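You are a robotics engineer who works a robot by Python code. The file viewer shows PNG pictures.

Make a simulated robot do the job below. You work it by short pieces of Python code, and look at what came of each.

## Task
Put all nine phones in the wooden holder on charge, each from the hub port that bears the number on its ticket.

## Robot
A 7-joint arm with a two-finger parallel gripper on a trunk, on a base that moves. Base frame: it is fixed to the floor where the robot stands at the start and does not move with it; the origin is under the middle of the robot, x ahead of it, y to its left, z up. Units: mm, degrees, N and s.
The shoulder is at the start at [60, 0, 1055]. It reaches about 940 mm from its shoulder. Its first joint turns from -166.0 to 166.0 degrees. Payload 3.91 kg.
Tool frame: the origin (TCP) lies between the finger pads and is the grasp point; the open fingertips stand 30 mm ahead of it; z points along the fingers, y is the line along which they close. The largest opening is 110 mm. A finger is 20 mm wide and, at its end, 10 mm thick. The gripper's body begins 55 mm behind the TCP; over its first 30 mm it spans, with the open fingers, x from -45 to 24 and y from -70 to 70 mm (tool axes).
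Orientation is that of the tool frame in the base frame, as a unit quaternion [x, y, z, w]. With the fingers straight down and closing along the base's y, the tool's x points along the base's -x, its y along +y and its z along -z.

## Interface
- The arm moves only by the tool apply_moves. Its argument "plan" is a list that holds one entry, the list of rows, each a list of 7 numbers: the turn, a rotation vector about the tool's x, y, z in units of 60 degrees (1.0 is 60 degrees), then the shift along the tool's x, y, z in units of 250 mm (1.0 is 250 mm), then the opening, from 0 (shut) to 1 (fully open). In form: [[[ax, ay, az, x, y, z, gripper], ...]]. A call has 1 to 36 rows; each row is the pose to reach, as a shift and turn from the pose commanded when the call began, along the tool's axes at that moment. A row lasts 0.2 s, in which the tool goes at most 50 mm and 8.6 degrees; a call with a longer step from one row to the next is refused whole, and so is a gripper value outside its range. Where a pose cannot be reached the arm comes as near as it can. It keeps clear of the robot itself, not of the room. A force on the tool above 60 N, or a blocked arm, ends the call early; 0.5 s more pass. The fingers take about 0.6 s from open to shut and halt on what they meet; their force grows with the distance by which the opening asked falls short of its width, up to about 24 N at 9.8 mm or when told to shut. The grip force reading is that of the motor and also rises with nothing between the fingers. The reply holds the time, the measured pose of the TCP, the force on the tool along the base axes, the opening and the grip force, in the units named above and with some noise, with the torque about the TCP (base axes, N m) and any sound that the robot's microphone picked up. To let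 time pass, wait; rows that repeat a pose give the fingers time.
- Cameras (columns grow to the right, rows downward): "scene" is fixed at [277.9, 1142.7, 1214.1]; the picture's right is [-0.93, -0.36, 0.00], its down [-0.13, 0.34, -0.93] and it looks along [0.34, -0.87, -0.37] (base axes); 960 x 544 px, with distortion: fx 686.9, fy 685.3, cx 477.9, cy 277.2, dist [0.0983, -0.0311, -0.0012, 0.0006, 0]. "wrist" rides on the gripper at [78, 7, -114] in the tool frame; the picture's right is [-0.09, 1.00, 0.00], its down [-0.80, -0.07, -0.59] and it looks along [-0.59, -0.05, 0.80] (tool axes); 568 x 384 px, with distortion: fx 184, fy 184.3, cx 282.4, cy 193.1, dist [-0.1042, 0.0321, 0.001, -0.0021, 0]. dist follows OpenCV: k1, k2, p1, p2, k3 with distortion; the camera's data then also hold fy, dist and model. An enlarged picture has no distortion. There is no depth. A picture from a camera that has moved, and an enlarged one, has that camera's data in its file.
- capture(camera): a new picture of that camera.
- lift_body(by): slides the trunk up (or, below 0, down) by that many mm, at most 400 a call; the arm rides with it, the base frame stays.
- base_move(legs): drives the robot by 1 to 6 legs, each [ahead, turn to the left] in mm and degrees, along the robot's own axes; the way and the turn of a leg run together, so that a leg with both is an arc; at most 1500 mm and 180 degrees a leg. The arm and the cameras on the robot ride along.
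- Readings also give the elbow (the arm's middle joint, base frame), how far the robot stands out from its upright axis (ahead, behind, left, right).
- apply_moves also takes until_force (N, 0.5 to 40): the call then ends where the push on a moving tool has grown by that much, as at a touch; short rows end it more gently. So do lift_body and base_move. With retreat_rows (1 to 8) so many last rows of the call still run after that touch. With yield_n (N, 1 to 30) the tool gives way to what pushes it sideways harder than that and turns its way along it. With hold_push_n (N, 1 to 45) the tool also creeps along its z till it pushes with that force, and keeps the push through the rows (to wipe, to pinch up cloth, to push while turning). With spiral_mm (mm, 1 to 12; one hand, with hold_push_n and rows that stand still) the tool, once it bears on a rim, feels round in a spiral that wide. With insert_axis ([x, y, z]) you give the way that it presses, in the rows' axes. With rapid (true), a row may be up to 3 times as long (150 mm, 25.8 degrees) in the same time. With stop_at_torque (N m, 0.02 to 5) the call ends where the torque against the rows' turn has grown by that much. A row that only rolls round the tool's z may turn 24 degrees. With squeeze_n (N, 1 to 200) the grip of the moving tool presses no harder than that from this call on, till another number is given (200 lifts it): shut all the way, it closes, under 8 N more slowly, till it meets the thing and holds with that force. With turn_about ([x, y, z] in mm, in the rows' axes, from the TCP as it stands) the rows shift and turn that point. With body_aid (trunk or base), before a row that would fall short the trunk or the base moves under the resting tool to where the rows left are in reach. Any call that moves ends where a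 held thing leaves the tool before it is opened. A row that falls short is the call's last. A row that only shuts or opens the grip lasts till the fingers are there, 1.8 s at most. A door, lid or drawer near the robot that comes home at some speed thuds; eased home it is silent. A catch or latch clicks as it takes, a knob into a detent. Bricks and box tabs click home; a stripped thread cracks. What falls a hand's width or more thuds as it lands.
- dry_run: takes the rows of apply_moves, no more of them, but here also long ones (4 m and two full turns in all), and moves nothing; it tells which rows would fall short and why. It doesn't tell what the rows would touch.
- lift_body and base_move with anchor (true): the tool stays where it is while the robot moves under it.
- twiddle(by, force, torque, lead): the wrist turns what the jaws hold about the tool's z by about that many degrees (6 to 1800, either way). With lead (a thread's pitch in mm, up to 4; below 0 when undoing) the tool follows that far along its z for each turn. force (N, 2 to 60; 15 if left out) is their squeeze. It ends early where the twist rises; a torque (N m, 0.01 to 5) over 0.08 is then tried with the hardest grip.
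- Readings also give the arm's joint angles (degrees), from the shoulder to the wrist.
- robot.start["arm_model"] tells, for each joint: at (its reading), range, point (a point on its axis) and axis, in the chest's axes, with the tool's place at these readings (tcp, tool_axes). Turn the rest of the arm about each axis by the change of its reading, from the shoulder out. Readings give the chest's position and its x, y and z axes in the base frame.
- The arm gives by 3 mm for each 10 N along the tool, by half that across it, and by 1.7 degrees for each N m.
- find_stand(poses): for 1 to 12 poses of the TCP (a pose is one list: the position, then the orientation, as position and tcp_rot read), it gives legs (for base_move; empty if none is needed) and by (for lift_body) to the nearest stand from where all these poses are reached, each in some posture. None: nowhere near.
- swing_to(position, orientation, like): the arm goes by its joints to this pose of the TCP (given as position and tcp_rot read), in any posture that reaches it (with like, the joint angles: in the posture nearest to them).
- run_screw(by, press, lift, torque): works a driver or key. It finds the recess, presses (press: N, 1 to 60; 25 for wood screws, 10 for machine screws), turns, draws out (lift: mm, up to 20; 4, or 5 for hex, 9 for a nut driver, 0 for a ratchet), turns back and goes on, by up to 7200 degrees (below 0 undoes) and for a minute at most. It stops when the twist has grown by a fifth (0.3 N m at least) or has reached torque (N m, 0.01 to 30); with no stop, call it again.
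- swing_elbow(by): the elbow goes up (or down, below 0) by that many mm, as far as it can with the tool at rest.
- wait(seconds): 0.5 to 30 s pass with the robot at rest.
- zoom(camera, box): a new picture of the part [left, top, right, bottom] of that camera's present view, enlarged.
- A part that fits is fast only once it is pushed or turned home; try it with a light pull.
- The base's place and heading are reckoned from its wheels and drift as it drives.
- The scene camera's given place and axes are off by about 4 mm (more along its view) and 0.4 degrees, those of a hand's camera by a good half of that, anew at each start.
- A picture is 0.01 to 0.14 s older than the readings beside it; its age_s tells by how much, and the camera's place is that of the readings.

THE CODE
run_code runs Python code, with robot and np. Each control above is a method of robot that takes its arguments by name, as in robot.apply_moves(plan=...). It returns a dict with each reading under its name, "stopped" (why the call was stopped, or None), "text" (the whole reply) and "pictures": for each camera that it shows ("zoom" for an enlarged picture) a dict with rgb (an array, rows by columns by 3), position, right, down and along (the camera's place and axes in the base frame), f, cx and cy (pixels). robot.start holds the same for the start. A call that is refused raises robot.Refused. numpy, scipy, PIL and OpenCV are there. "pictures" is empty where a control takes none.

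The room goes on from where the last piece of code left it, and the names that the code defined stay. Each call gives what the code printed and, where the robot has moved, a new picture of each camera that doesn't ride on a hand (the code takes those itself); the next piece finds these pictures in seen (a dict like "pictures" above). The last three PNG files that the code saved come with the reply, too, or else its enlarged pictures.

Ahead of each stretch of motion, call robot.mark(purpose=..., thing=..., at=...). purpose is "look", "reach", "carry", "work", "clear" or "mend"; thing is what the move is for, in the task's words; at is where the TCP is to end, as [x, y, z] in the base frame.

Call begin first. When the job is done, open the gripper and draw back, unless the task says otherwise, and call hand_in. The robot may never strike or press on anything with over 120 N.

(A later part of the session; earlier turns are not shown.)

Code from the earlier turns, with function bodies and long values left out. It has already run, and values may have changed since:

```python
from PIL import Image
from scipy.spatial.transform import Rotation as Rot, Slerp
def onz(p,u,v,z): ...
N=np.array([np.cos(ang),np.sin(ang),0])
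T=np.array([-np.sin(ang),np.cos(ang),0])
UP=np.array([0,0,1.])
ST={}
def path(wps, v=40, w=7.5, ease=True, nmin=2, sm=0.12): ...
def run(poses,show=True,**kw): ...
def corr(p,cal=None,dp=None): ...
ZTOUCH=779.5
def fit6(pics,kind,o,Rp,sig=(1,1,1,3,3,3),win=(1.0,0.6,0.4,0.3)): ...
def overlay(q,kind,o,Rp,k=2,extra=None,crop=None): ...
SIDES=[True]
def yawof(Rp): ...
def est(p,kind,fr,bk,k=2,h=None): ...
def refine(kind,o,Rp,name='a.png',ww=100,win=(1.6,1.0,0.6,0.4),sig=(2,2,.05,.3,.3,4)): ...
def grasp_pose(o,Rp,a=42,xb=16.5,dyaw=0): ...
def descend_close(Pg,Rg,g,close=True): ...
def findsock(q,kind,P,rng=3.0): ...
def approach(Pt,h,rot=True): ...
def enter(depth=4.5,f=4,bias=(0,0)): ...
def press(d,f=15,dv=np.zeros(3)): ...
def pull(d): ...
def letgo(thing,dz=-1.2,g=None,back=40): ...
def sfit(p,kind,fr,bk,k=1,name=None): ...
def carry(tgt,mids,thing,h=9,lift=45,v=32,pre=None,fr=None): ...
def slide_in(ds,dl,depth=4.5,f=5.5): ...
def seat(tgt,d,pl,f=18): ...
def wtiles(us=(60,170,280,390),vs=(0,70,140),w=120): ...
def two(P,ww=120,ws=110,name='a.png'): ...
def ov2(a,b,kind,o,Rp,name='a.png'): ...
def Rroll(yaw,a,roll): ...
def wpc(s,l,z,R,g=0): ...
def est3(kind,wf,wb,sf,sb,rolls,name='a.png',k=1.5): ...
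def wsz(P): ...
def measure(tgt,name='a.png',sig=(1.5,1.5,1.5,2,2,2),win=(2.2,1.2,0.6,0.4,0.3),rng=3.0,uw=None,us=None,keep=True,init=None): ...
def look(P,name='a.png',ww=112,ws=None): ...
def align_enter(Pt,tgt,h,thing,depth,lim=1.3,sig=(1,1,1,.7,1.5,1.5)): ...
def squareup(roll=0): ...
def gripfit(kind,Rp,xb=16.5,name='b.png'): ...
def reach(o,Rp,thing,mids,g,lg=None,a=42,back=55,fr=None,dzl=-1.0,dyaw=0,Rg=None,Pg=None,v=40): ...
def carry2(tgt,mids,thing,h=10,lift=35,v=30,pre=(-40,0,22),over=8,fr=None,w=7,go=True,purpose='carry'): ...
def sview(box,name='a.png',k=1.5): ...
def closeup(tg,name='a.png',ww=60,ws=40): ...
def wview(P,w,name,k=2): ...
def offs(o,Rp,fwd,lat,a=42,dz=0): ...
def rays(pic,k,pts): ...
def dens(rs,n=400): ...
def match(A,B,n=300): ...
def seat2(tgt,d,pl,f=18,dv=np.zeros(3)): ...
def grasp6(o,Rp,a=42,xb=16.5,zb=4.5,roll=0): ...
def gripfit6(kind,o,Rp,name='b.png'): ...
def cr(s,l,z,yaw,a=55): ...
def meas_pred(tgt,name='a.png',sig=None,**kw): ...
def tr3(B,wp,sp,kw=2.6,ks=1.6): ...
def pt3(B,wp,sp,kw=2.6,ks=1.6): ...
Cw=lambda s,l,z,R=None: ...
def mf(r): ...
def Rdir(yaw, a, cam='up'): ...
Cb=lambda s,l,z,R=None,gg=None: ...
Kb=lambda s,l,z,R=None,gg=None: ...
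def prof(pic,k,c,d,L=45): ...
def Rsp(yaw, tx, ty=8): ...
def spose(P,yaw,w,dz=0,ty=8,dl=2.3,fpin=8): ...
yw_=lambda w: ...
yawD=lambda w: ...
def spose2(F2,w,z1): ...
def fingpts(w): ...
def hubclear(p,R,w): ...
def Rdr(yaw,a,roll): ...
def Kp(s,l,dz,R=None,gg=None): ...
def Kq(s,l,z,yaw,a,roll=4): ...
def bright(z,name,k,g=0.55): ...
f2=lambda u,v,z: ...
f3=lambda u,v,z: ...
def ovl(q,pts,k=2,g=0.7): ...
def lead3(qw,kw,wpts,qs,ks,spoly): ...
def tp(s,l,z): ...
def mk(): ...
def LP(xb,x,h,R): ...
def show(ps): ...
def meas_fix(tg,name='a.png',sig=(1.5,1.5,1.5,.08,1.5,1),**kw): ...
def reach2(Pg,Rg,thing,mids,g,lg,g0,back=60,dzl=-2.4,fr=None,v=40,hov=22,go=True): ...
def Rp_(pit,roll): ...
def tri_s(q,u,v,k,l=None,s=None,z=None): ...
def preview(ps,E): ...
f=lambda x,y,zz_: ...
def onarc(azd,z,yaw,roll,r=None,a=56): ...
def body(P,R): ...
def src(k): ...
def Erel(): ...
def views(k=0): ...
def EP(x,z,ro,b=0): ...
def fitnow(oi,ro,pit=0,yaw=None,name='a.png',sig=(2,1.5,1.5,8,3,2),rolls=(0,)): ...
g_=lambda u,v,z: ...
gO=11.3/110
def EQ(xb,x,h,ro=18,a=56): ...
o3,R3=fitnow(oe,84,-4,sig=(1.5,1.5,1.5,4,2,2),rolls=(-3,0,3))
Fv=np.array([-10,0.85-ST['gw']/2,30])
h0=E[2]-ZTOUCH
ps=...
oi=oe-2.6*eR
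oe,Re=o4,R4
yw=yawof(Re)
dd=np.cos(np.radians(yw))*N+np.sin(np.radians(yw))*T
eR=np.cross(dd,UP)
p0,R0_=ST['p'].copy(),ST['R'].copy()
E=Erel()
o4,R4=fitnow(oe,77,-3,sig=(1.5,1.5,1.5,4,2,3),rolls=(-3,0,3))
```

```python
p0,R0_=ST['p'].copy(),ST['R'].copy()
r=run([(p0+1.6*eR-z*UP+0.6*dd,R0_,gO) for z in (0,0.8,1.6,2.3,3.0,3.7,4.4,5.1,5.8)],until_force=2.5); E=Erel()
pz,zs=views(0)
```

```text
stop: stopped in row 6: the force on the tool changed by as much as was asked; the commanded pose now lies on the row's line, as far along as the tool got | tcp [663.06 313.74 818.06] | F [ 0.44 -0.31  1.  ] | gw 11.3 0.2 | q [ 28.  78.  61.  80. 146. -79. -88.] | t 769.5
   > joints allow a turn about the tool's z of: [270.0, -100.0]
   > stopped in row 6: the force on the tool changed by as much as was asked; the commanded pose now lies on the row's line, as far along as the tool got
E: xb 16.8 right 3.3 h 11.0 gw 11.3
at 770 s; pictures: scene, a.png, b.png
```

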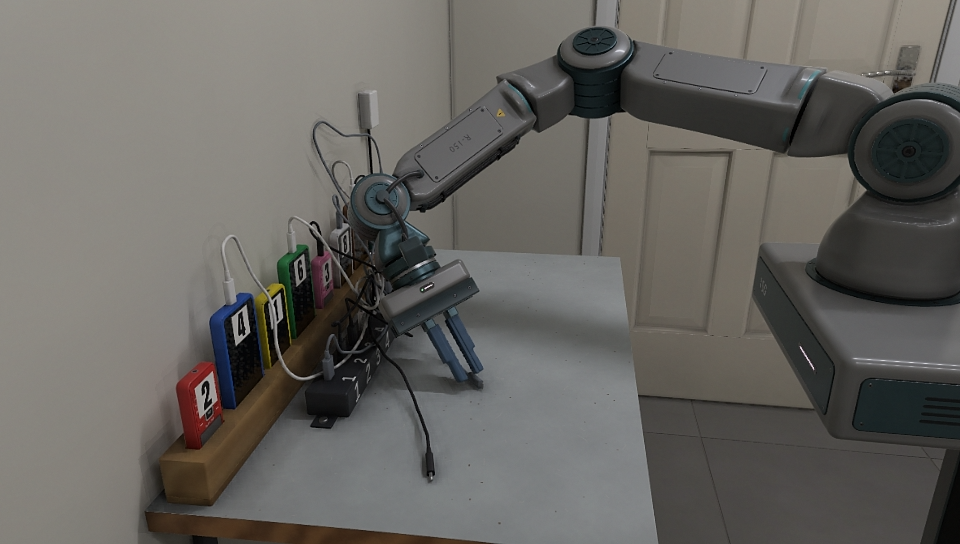

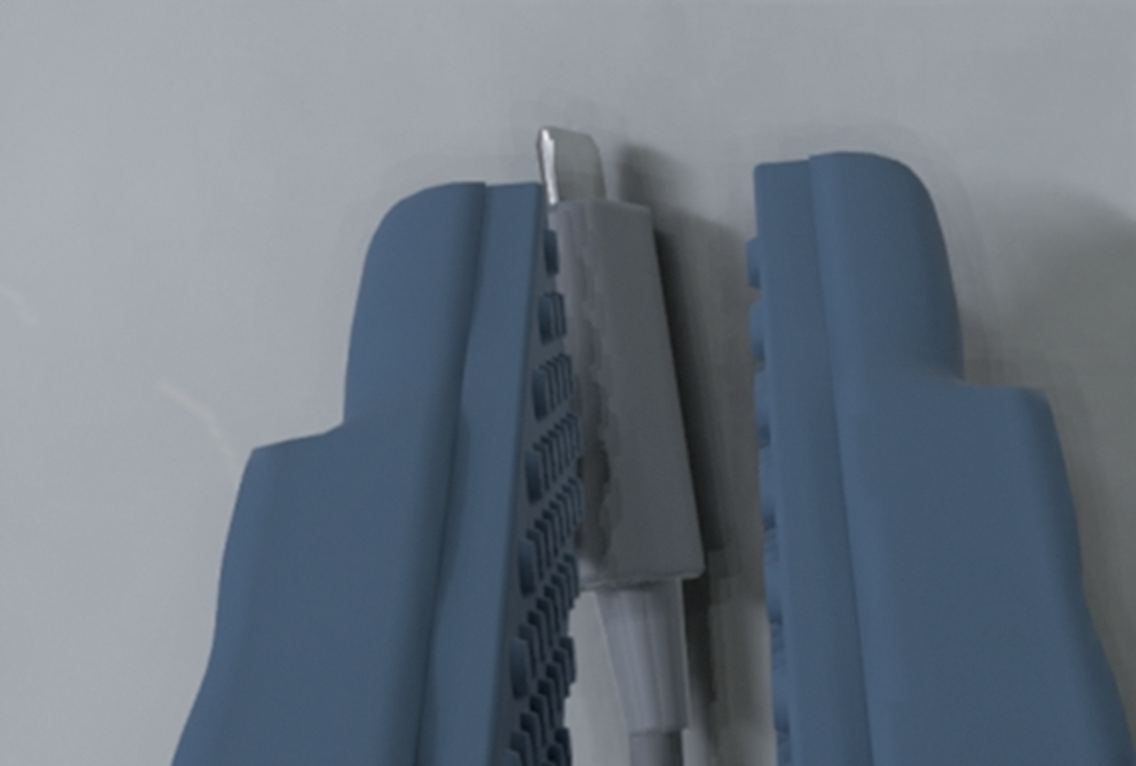

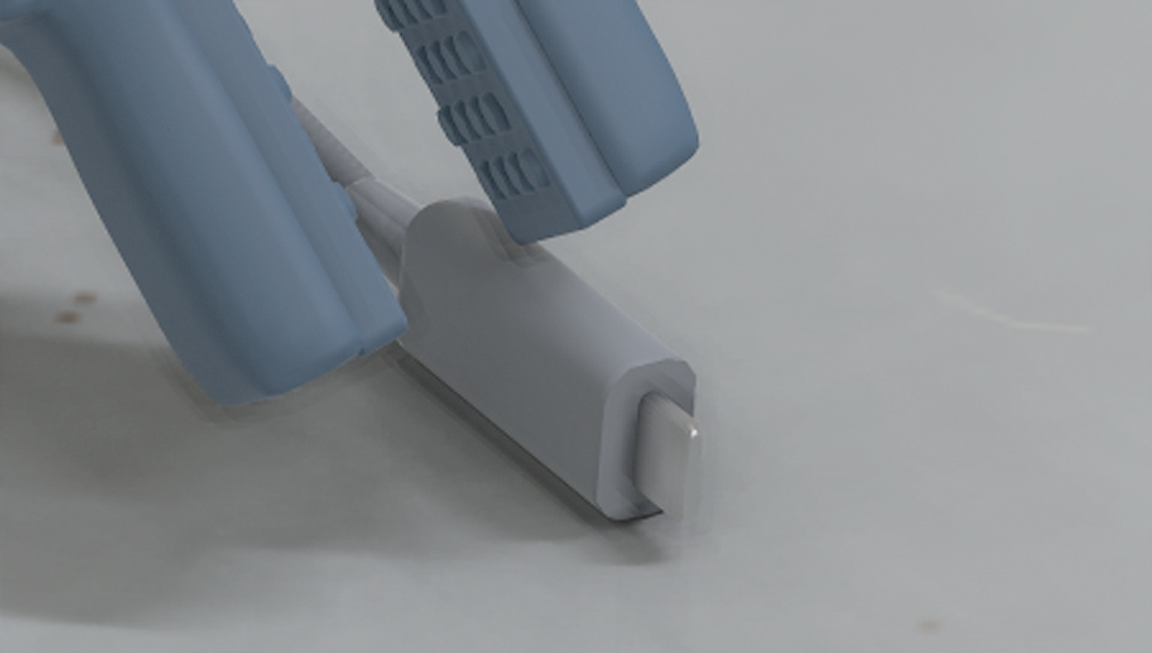

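```python
Ec=E.copy(); Rc=ST['R'].copy(); Fv=np.array([-10,0.85-ST['gw']/2,30])
ps=[EP(x,z,0) for x,z in [(0,-0.8),(0.3,-1.5),(1.5,-1.5),(2.8,-1.5),(4.1,-1.6),(5.4,-1.8),(6.8,-2.1)]]
r=run(ps,until_force=12); E=Erel()
pz,zs=views(2)
```

```text
stop: None | tcp [658.04 310.32 817.64] | F [-1.47 -0.58  2.  ] | gw 11.2 0.9 | q [ 29.  78.  61.  81. 146. -78. -88.] | t 771.2
   > joints allow a turn about the tool's z of: [270.0, -100.0]
E: xb 16.5 right -2.8 h 10.6 gw 11.2
at 771 s; pictures: scene, a.png, b.png
```

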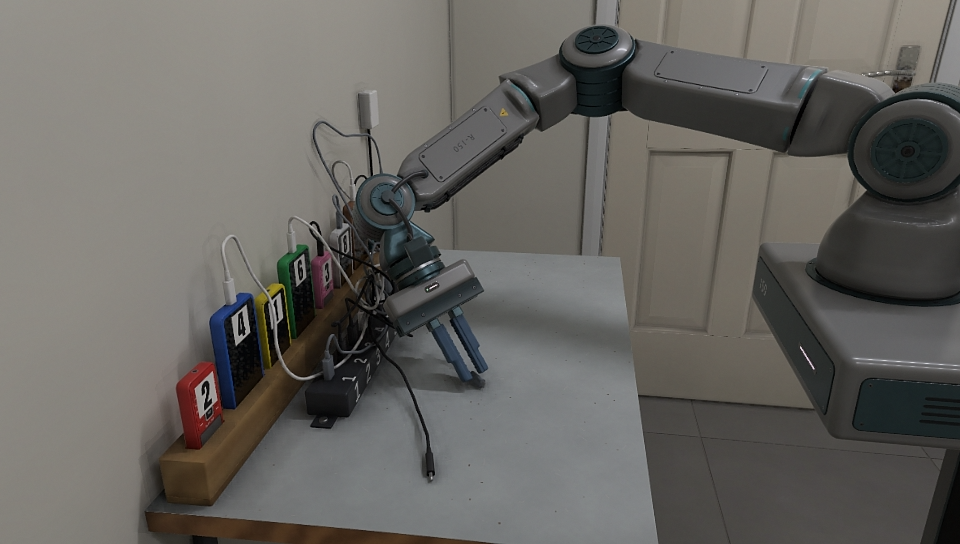

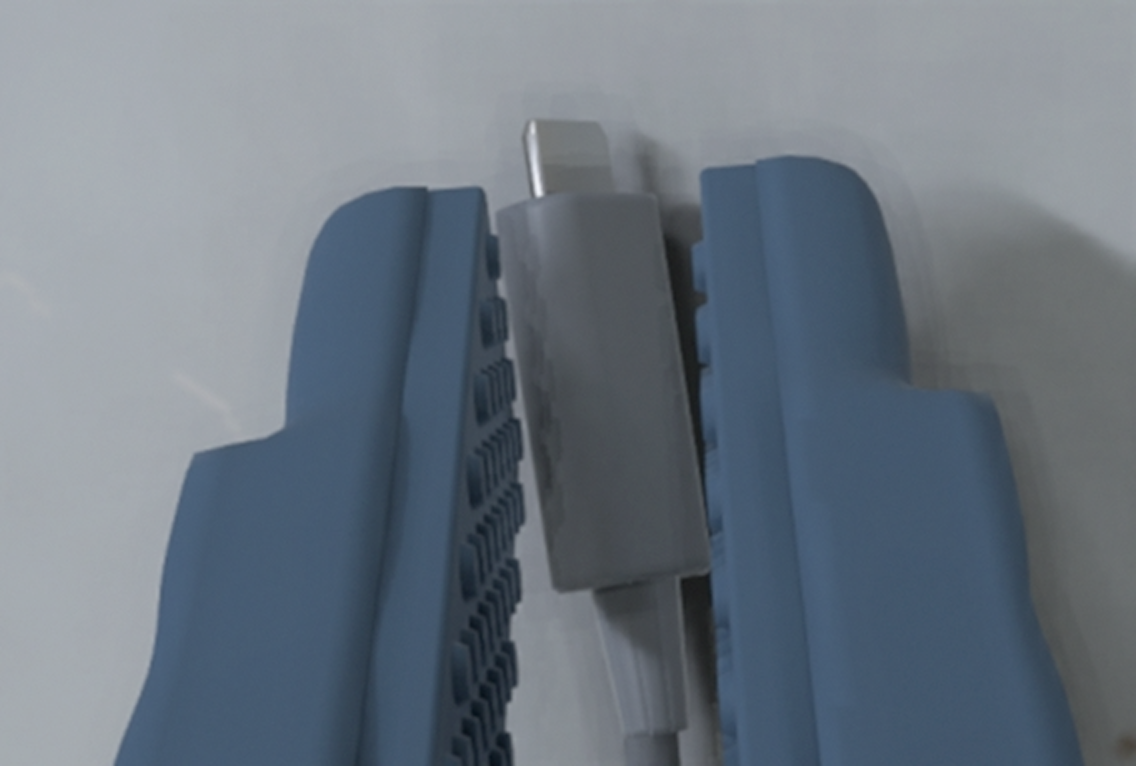

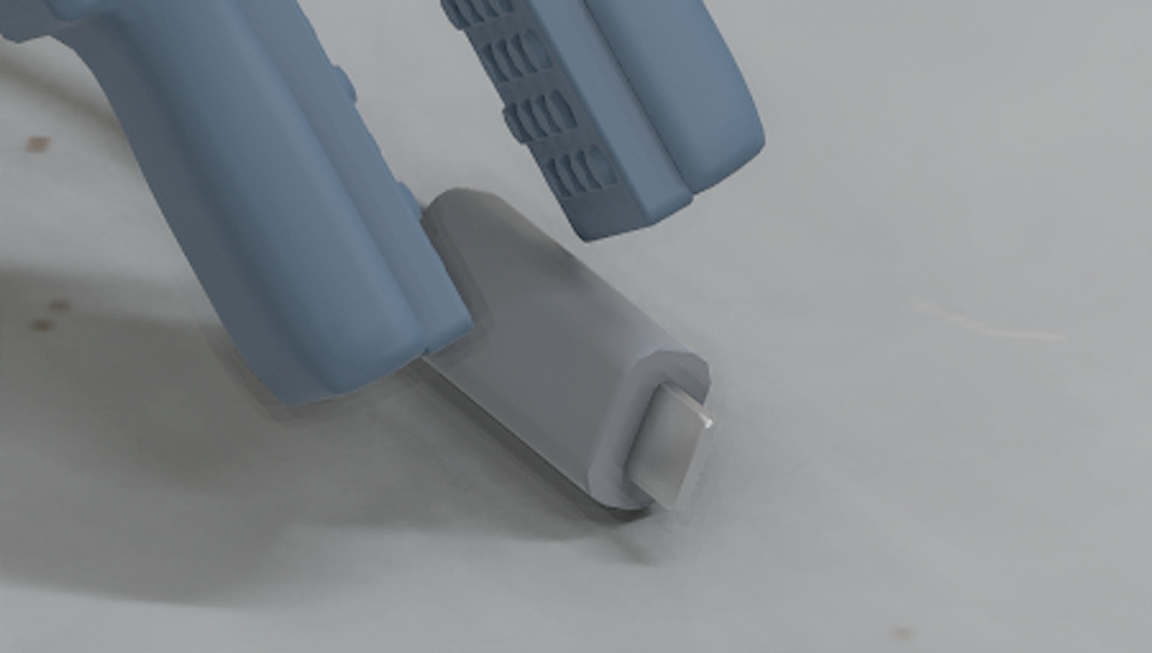

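```python
gO=12.0/110
p0,R0_=ST['p'].copy(),ST['R'].copy(); R1_=Rot.from_rotvec(np.radians(2.5)*UP).as_matrix()@R0_
Fv=np.array([-10,0.85-11.7/2,30]); E=Erel()
ps=[(E+z*UP+x*eR-R_@Fv,R_,g_) for x,z,R_,g_ in [(0.5,2,R0_,11.3/110),(1.5,5,R0_,11.3/110),(6,6.5,R1_,gO),(11,6.3,R1_,gO),(13,5.6,R1_,gO),(12.2,5.0,R1_,gO)]]
run(ps,show=False); E=Erel()
pz,zs=views(0)
ST['csh']=np.zeros(3)
o4,R4=fitnow(oe,77,-3,sig=(1.5,1.5,1.5,4,2,3),rolls=(-3,0,3),name='c.png')
```

```text
E: xb 16.5 right -2.8 h 10.6 gw 11.2
E: xb 16.4 right 8.8 h 15.0 gw 10.9
159 o [-0.   0.3  1. ] z 6.8 yaw 129.1 roll 80.7 pitch 0.1
left edge in plug frame [-16.6   7.1   8.6] right edge [-16.9   1.7  19.1]
at 773 s; pictures: scene, a.png, b.png, c.png
```

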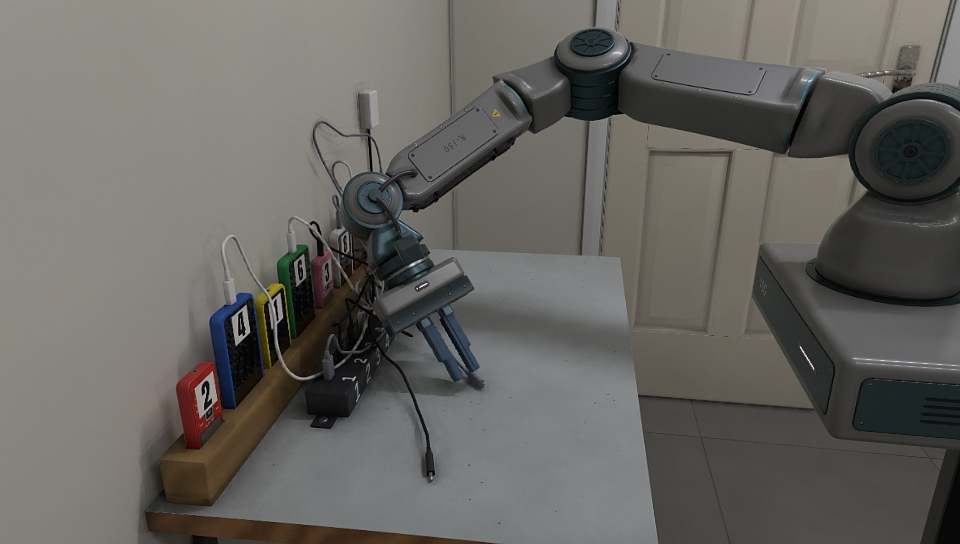

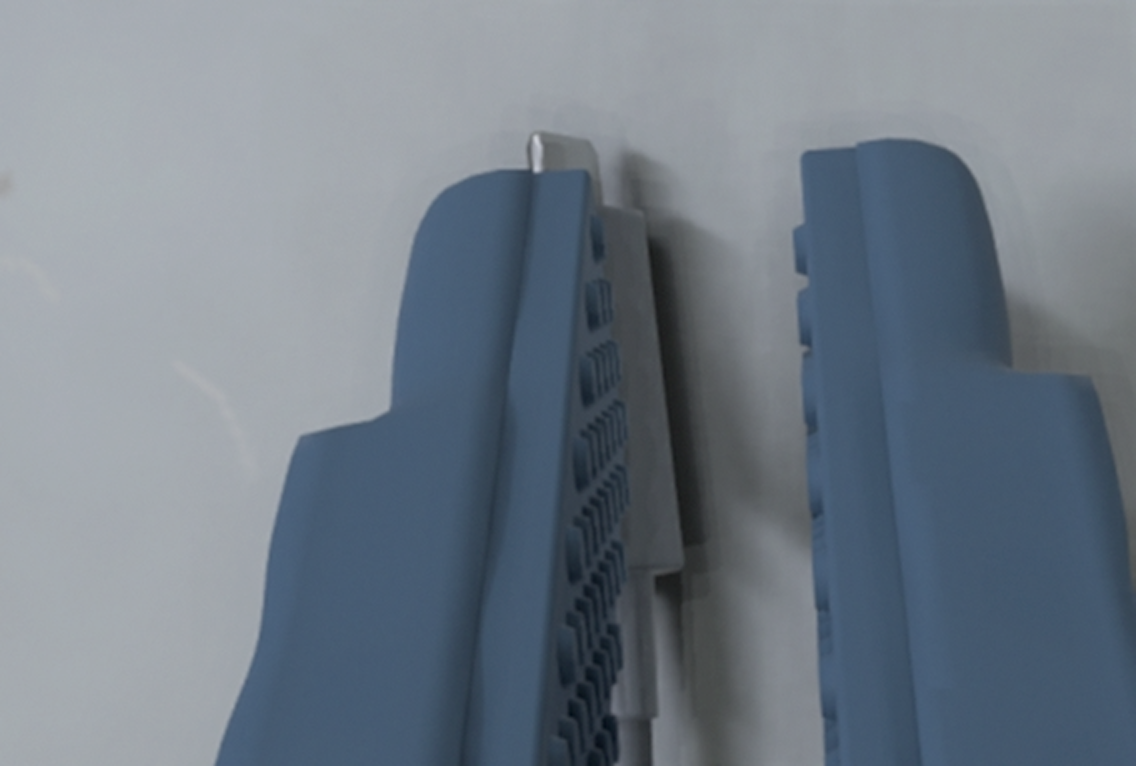

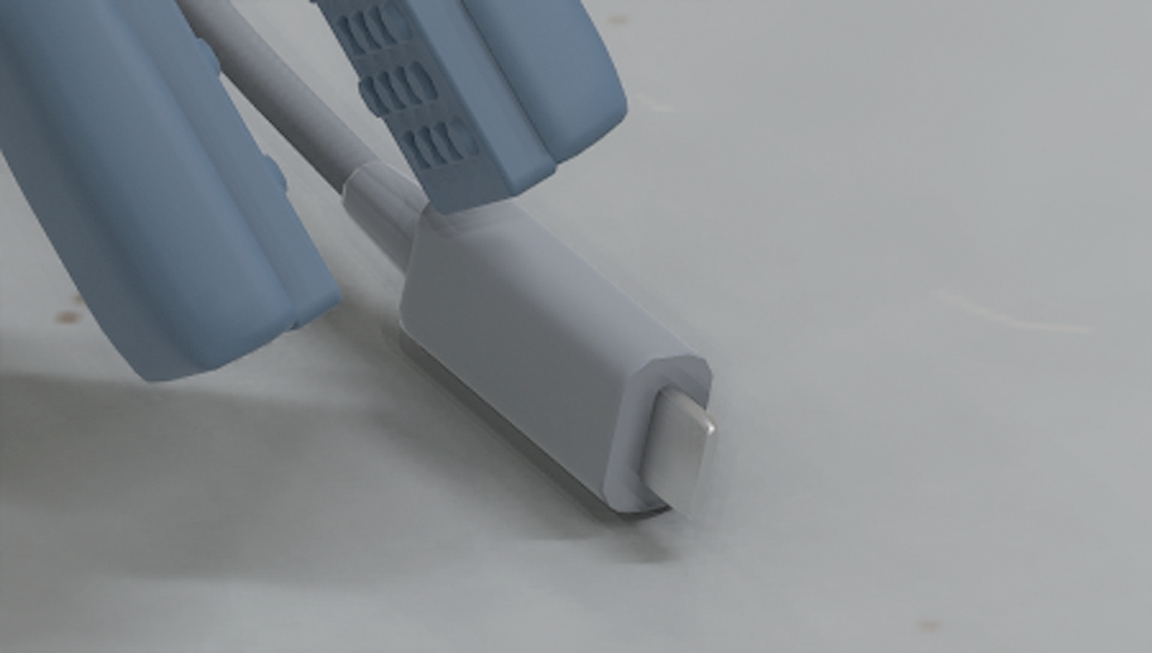

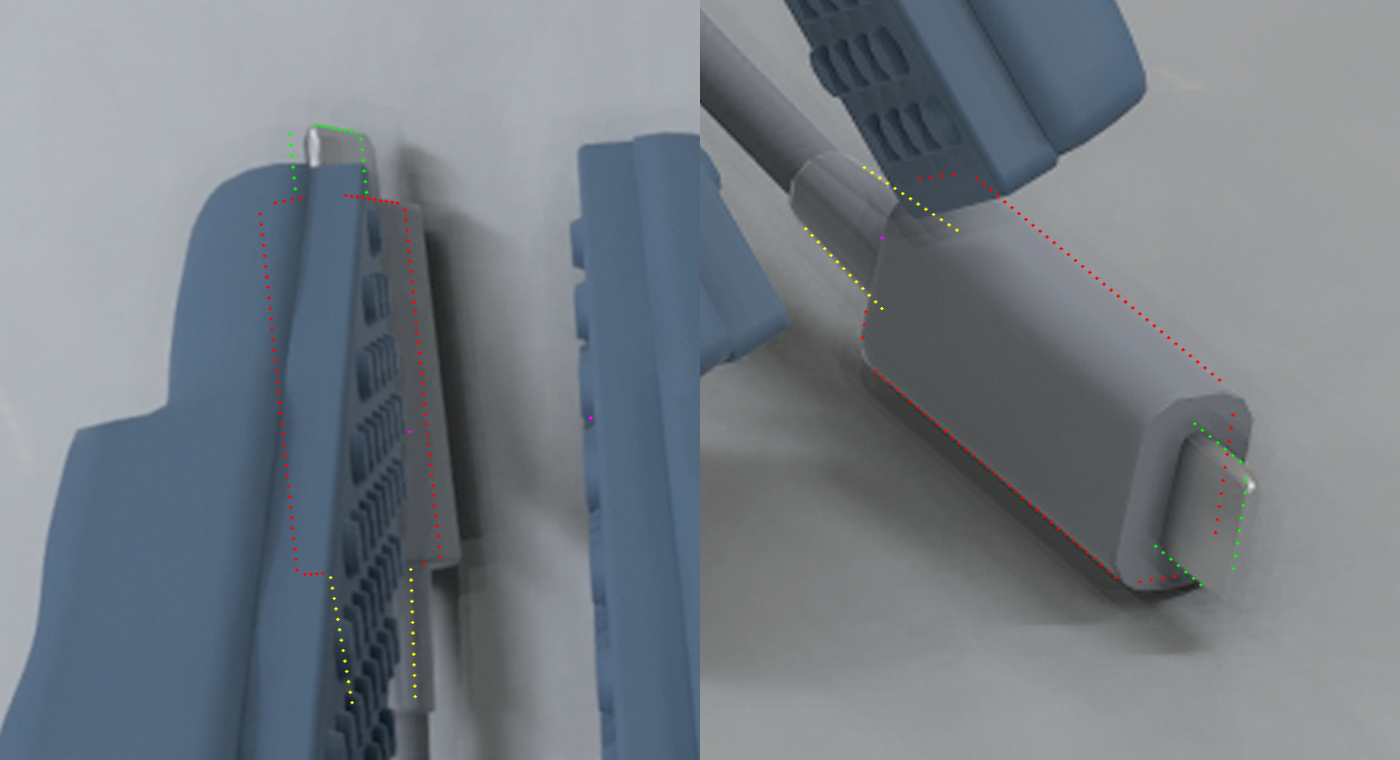

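```python
p0,R0_=ST['p'].copy(),ST['R'].copy(); gO=11.8/110
run([(p0,R0_,15.2/110),(p0+0.4*eR,R0_,gO),(p0+0.4*eR,R0_,gO)],show=False); E=Erel()
if 11.1<ST['gw']<12.1:
    Ec=E.copy(); Rc=ST['R'].copy(); Fv=np.array([-10,0.85-ST['gw']/2,30]); h0=E[2]-ZTOUCH; x0=(E-oe)@eR-8.8
    ps=[EP(x+x0,h-h0,ro) for x,h,ro in [(0,13.4,0),(0.5,11.9,-1),(2,10.6,-2),(4.5,10.2,-3),(7.3,10.0,-3),(10,9.4,-2),(12.2,8.5,-1),(13.5,7.7,0)]]
    r=run(ps,until_force=12); E=Erel()
    pz,zs=views(4)
```

```text
E: xb 16.1 right 7.9 h 14.8 gw 12.0
stop: None | tcp [655.86 310.03 813.52] | F [-0.45 -0.61  0.6 ] | gw 12.0 0.1 | q [ 29.  78.  61.  81. 145. -79. -89.] | t 775.5
   > joints allow a turn about the tool's z of: [270.0, -100.0]
E: xb 15.9 right -5.4 h 6.6 gw 12.0
at 776 s; pictures: scene, a.png, b.png
```

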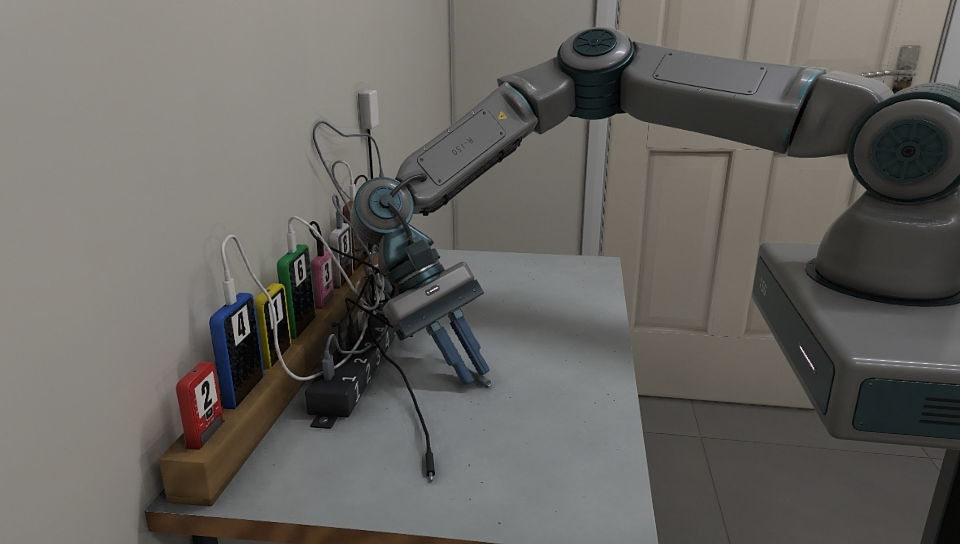

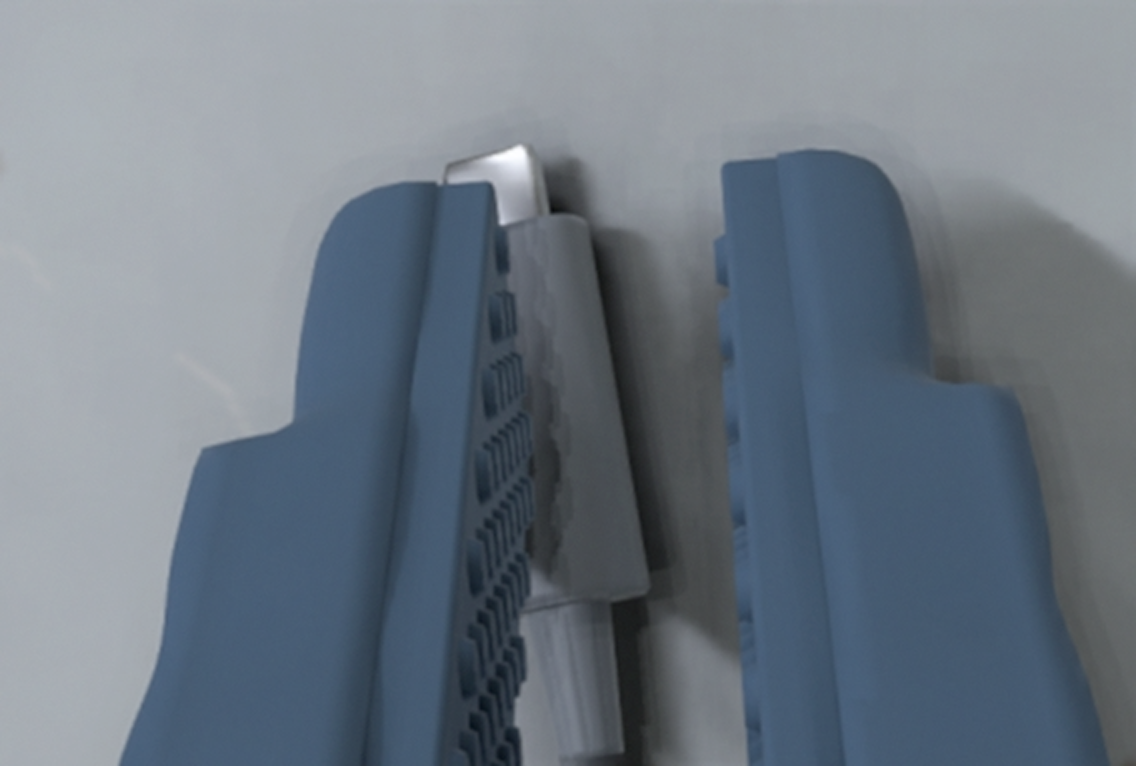

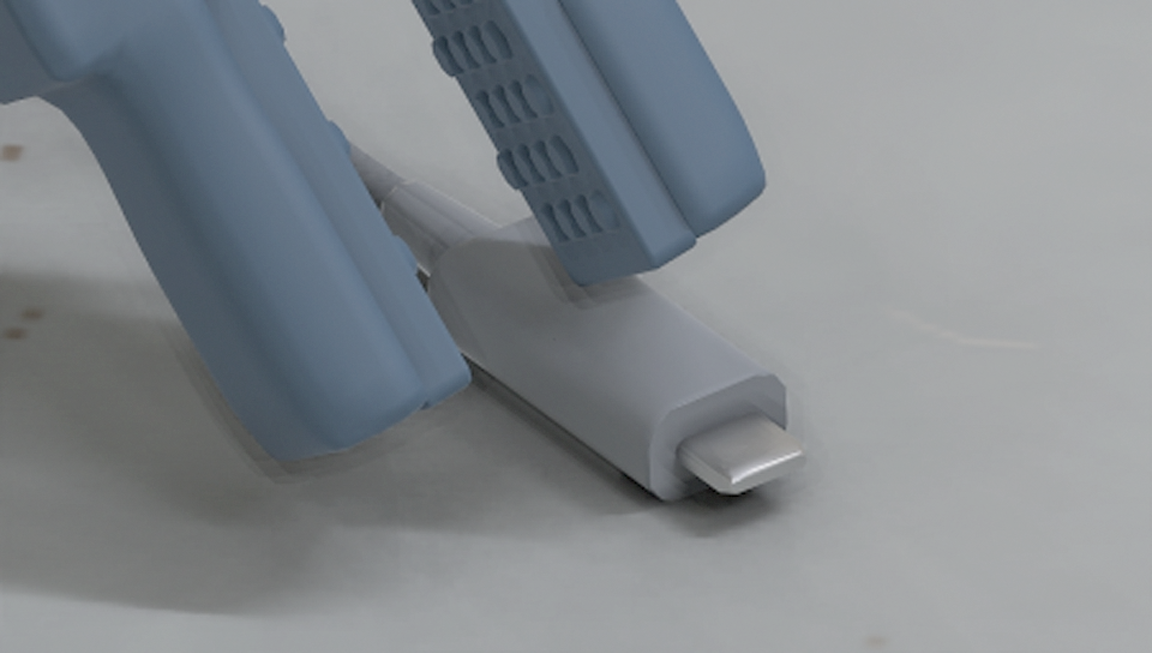

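```python
ST['csh']=np.zeros(3)
qa=corr(pz); g_=lambda u,v,z: onz(qa,(u+.5)/2-.5,(v+.5)/2-.5,z)
f_,r_=g_(588,222,ZTOUCH+2.5),g_(650,590,ZTOUCH+2.5); d=f_-r_; print(np.linalg.norm(d)); d[2]=0; dn=d/np.linalg.norm(d); en=np.cross(dn,UP)
print('yaw',np.degrees(np.arctan2(dn@T,dn@N)),'hand',np.degrees(np.arctan2(-(ST['R'][:,1]@N),ST['R'][:,1]@T))+0,'E from rear face',-(E-f_)@en,'xb',-(E-f_)@dn)
dd,eR=dn,en; oe=f_-5.5*eR; oe[2]=ZTOUCH+3.2
Ec=E.copy(); Rc=ST['R'].copy(); Fv=np.array([-10,0.85-ST['gw']/2,30])
def EP2(x,z,ro,yaw=0,b=0):
    R=Rot.from_rotvec(np.radians(yaw)*UP).as_matrix()@Rot.from_rotvec(np.radians(ro)*dd).as_matrix()@Rc; return (Ec-x*eR+z*UP-b*dd-R@Fv,R,gO)
r=run([EP2(*t) for t in [(0.2,0.9,-2,1),(1.2,1.4,-5,2),(2.5,1.4,-7,3),(3.8,1.4,-8,4)]],until_force=6); E=Erel()
pz,zs=views(0)
```

```text
24.605103196242133
yaw 133.2540057799209 hand -52.51058060832334 E from rear face 3.9254900714087637 xb 14.51778035779889
stop: None | tcp [650.91 305.65 817.14] | F [-0.94  0.83 -0.2 ] | gw 12.0 0.0 | q [ 32.  78.  63.  86. 142. -75. -95.] | t 777.1
   > joints allow a turn about the tool's z of: [280.0, -90.0]
E: xb 15.2 right -1.8 h 8.6 gw 12.0
at 777 s; pictures: scene, a.png, b.png
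```

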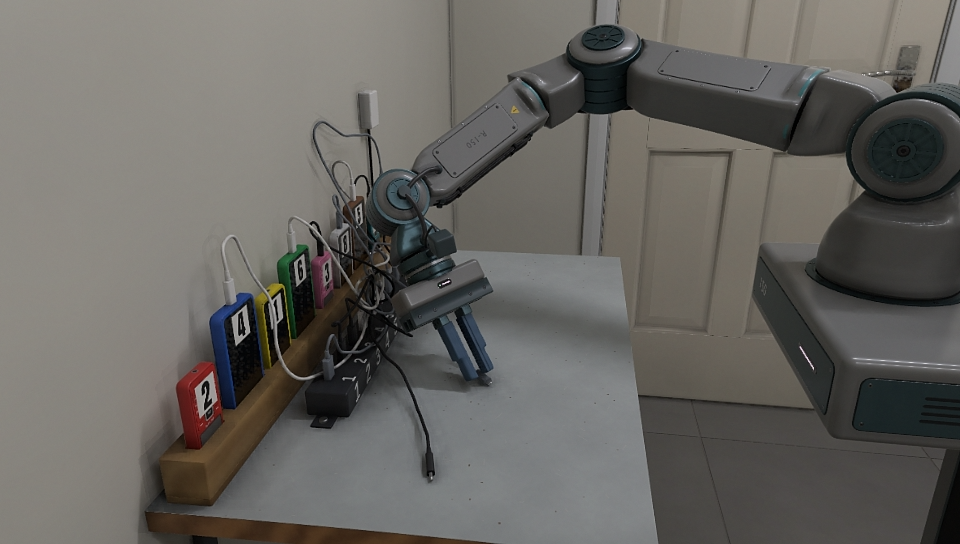

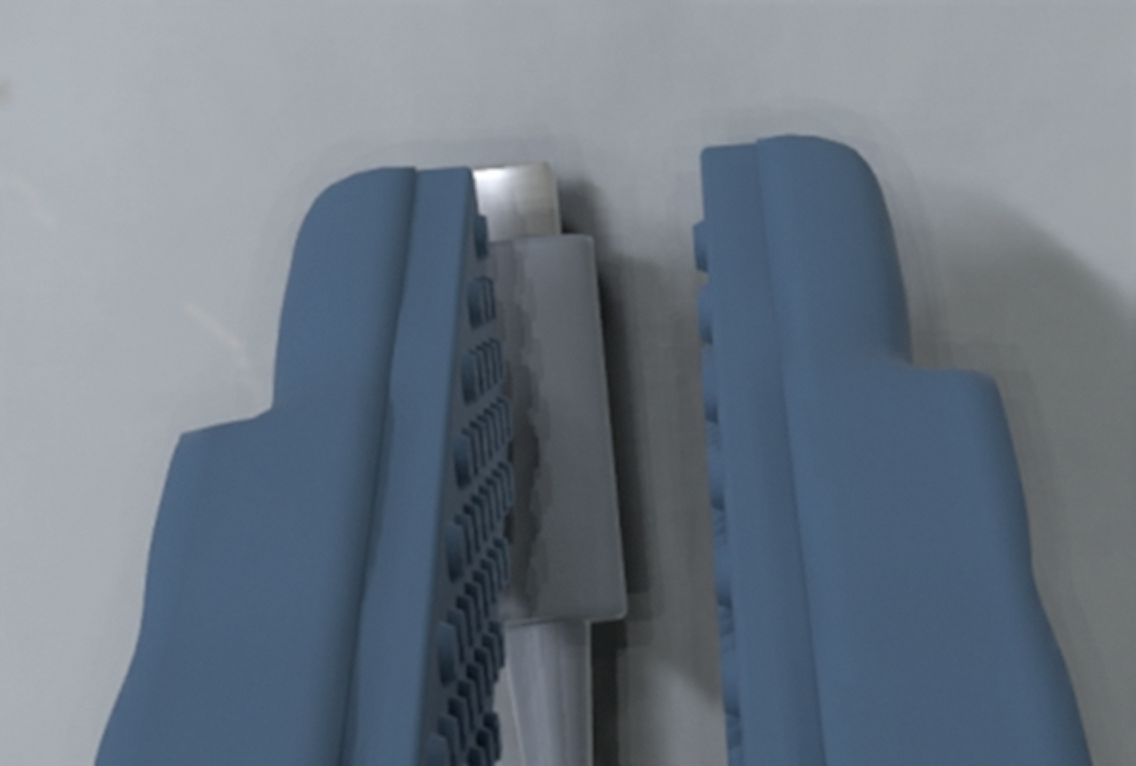

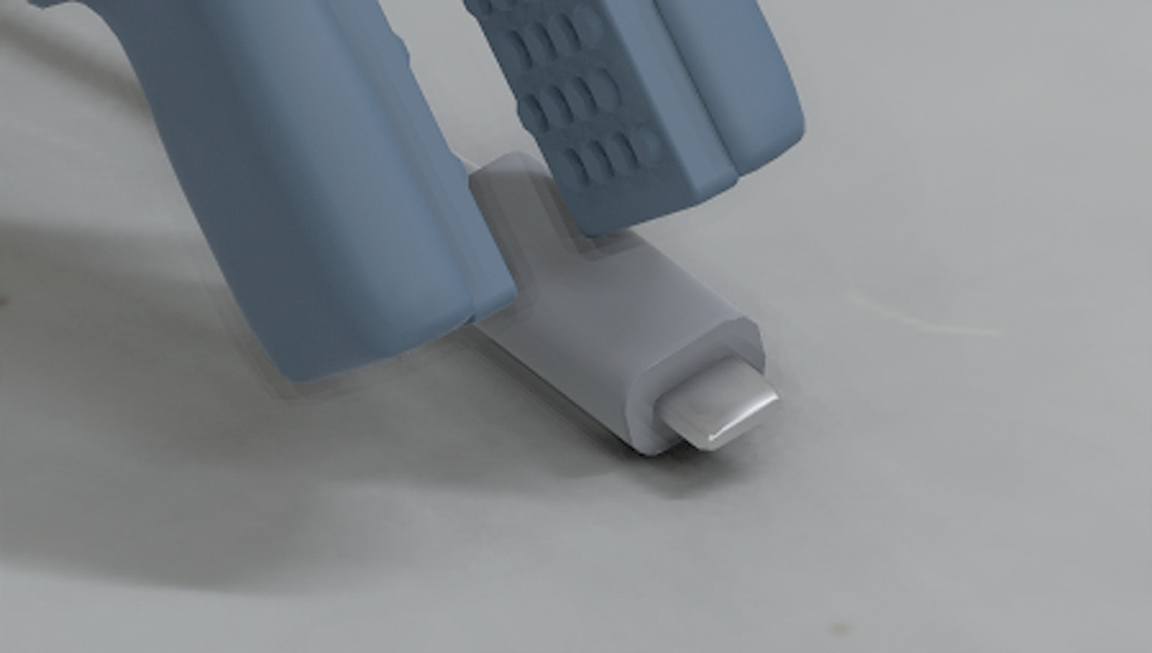

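```python
Ec=E.copy(); Rc=ST['R'].copy()
r=run([EP2(*t) for t in [(1.0,-0.4,0,0,.4),(2.2,-0.9,1,0,.9),(3.3,-1.2,3,0,1.3),(3.9,-1.3,5,0,1.5)]],until_force=6); E=Erel()
pz,zs=views(1)
```

```text
stop: None | tcp [652.23 303.57 813.69] | F [-0.49  0.11 -0.2 ] | gw 12.0 0.0 | q [ 30.  78.  62.  82. 143. -79. -93.] | t 778.4
   > joints allow a turn about the tool's z of: [280.0, -90.0]
E: xb 17.4 right -4.9 h 6.3 gw 12.0
at 779 s; pictures: scene, a.png, b.png
```

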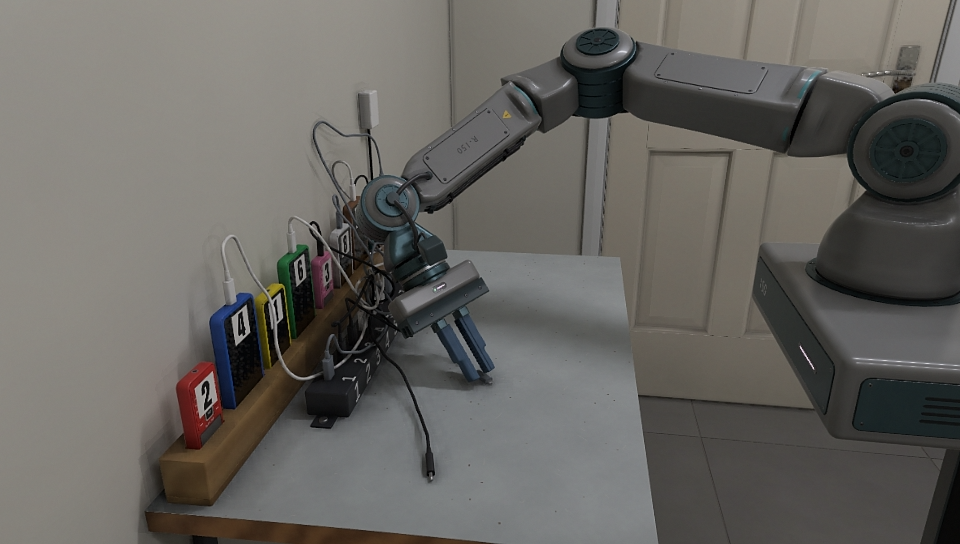

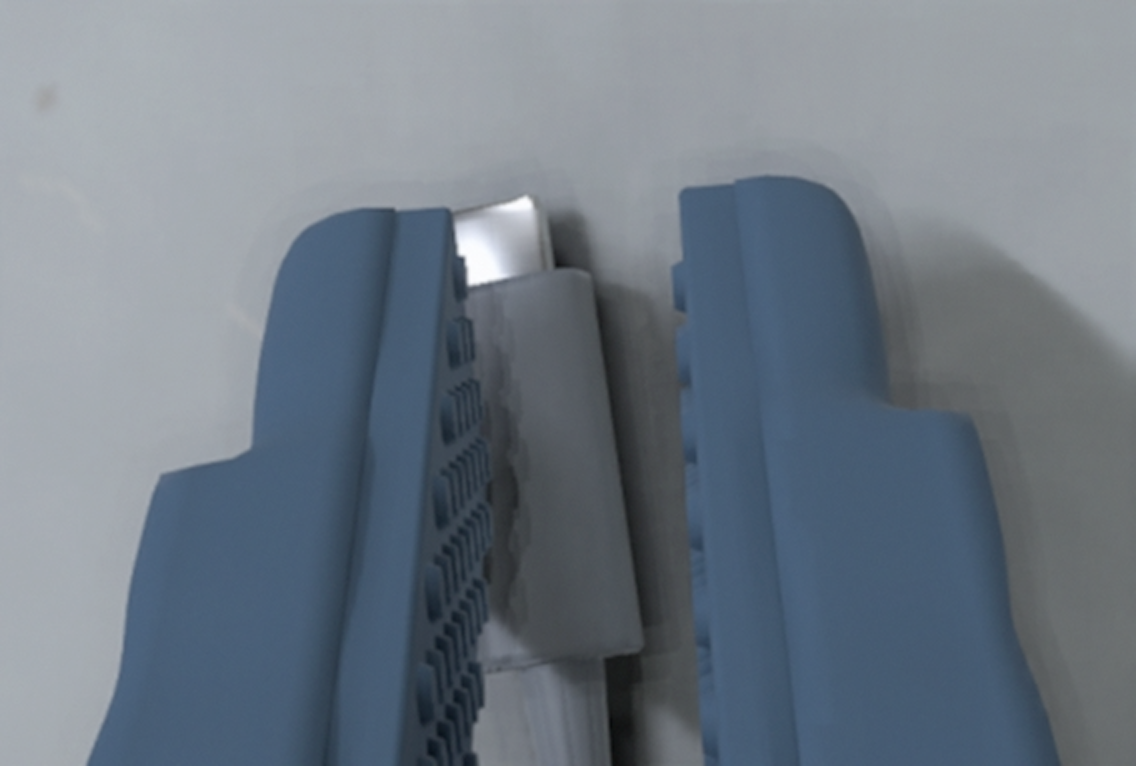

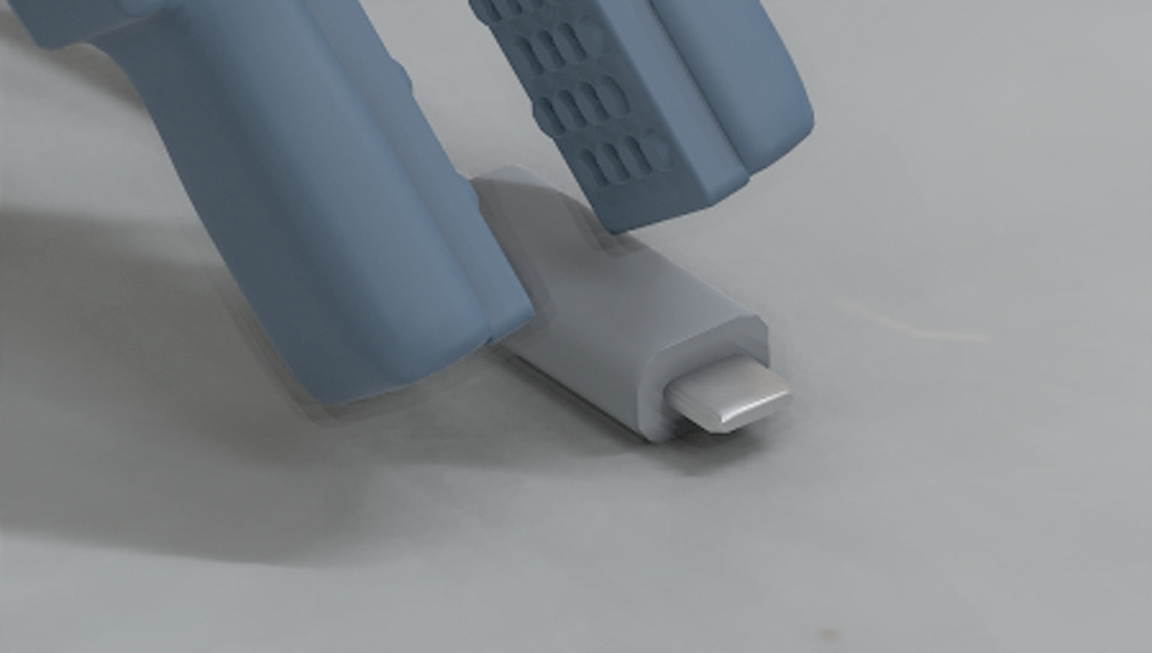

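```python
Ec=E.copy(); Rc=ST['R'].copy()
r=run([EP2(*t) for t in [(1.0,0.2,0,0.5,0),(2.2,0.4,0,1,0),(3.4,0.4,0,1.5,0),(4.6,0.3,0,2,0),(5.8,0.2,0,2,0),(6.6,0.0,0,2,0)]],until_force=6); E=Erel()
pz,zs=views(3)
```

```text
stop: None | tcp [646.14 299.35 813.87] | F [ 0.09  0.39 -0.7 ] | gw 12.0 0.1 | q [ 30.  78.  62.  83. 142. -80. -95.] | t 780.1
   > joints allow a turn about the tool's z of: [280.0, -90.0]
E: xb 16.8 right -12.5 h 6.4 gw 12.0
at 780 s; pictures: scene, a.png, b.png
```

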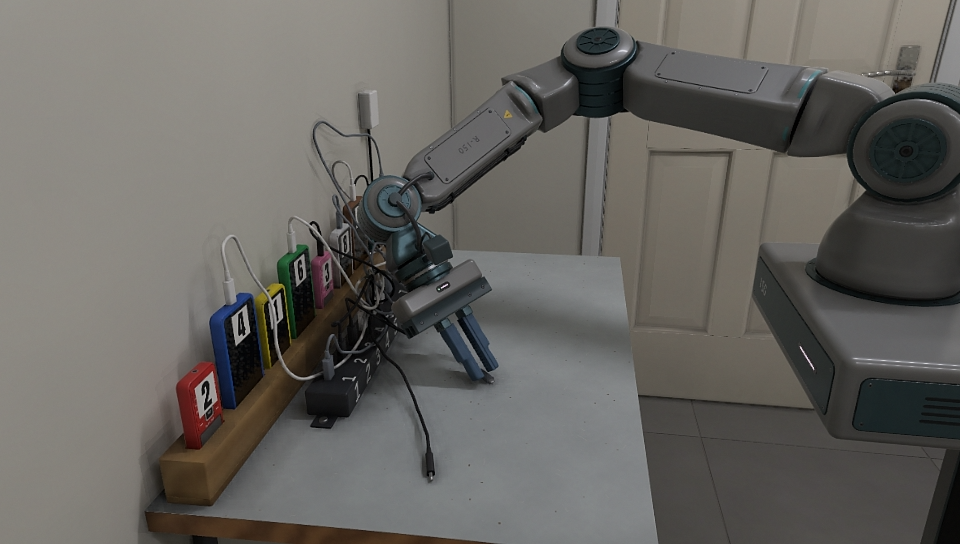

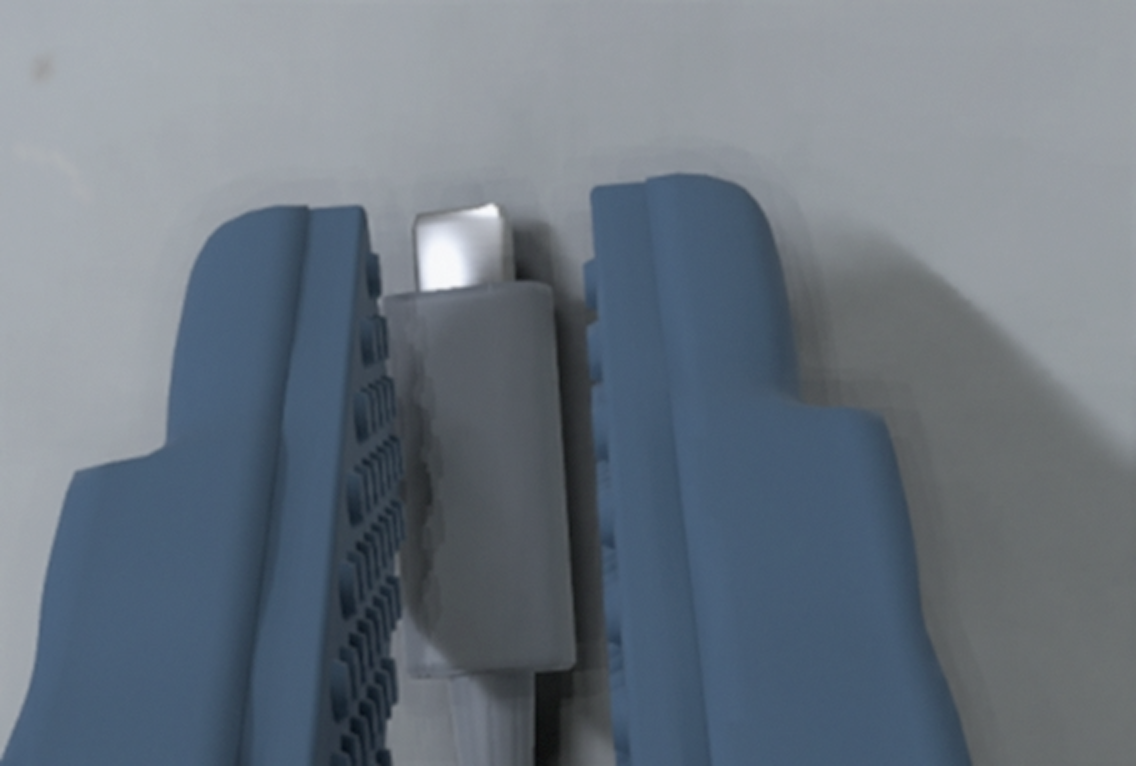

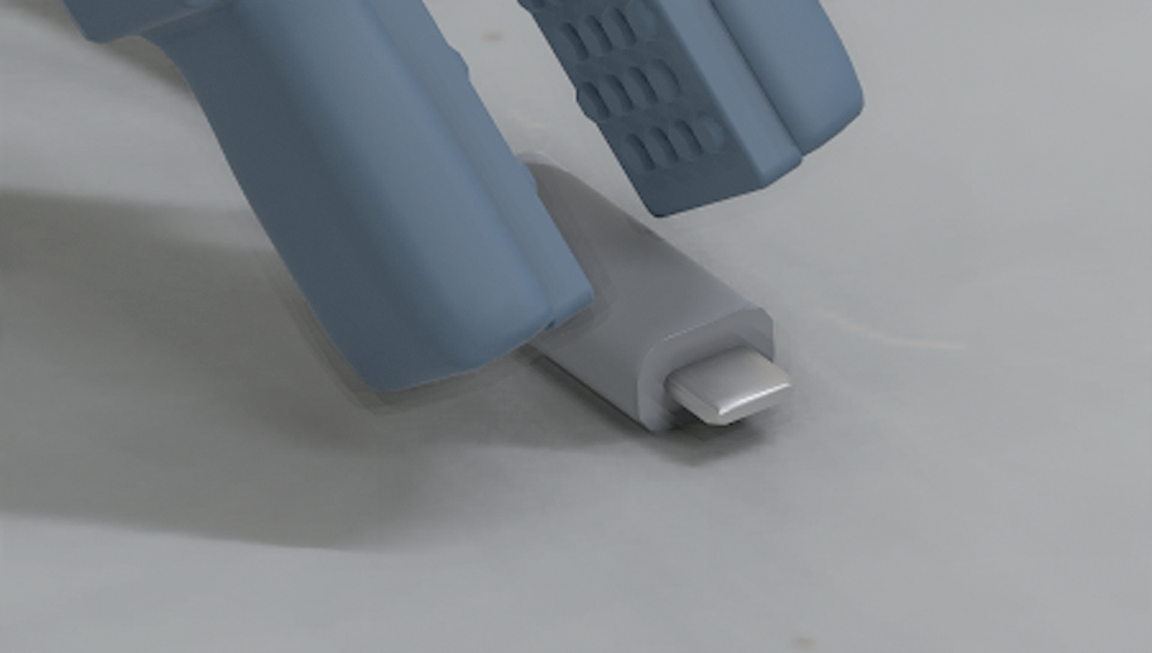

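```python
qa=corr(pz); g_=lambda u,v,z: onz(qa,(u+.5)/2-.5,(v+.5)/2-.5,z)
f_,r_=g_(462,288,ZTOUCH+6.4),g_(485,672,ZTOUCH+6.4); d=f_-r_; print(np.linalg.norm(d)); d[2]=0; dd=d/np.linalg.norm(d); eR=np.cross(dd,UP)
oi=f_.copy(); oi[2]=ZTOUCH+3.3
Rn=np.array([dd,-eR,UP]).T; SIDES[0]=False
o5,R5,x6,n=fit6([qa],'G',oi,Rn,(2,2,.05,3,.3,3),(2,1.2,.7,.4)); print(x6,n,yawof(R5))
oe=o5; dd=R5[:,0]*[1,1,0]; dd/=np.linalg.norm(dd); eR=np.cross(dd,UP); E=Erel()
print('hand yaw',np.degrees(np.arctan2(ST['R'][:,1]@T,ST['R'][:,1]@N))+90,'roll',np.degrees(np.arcsin(-ST['R'][2,1])))
Image.fromarray(overlay(qa,'G',o5,R5,2,np.array([E]))).save('a.png')
```

```text
24.870861117672572
[  0.03   0.67   0.01 -17.69   0.02   0.47] [63] 133.5425418913277
E: xb 11.6 right -3.2 h 6.4 gw 12.0
hand yaw 133.84126018019404 roll 15.094663026416162
at 780 s; pictures: a.png
```

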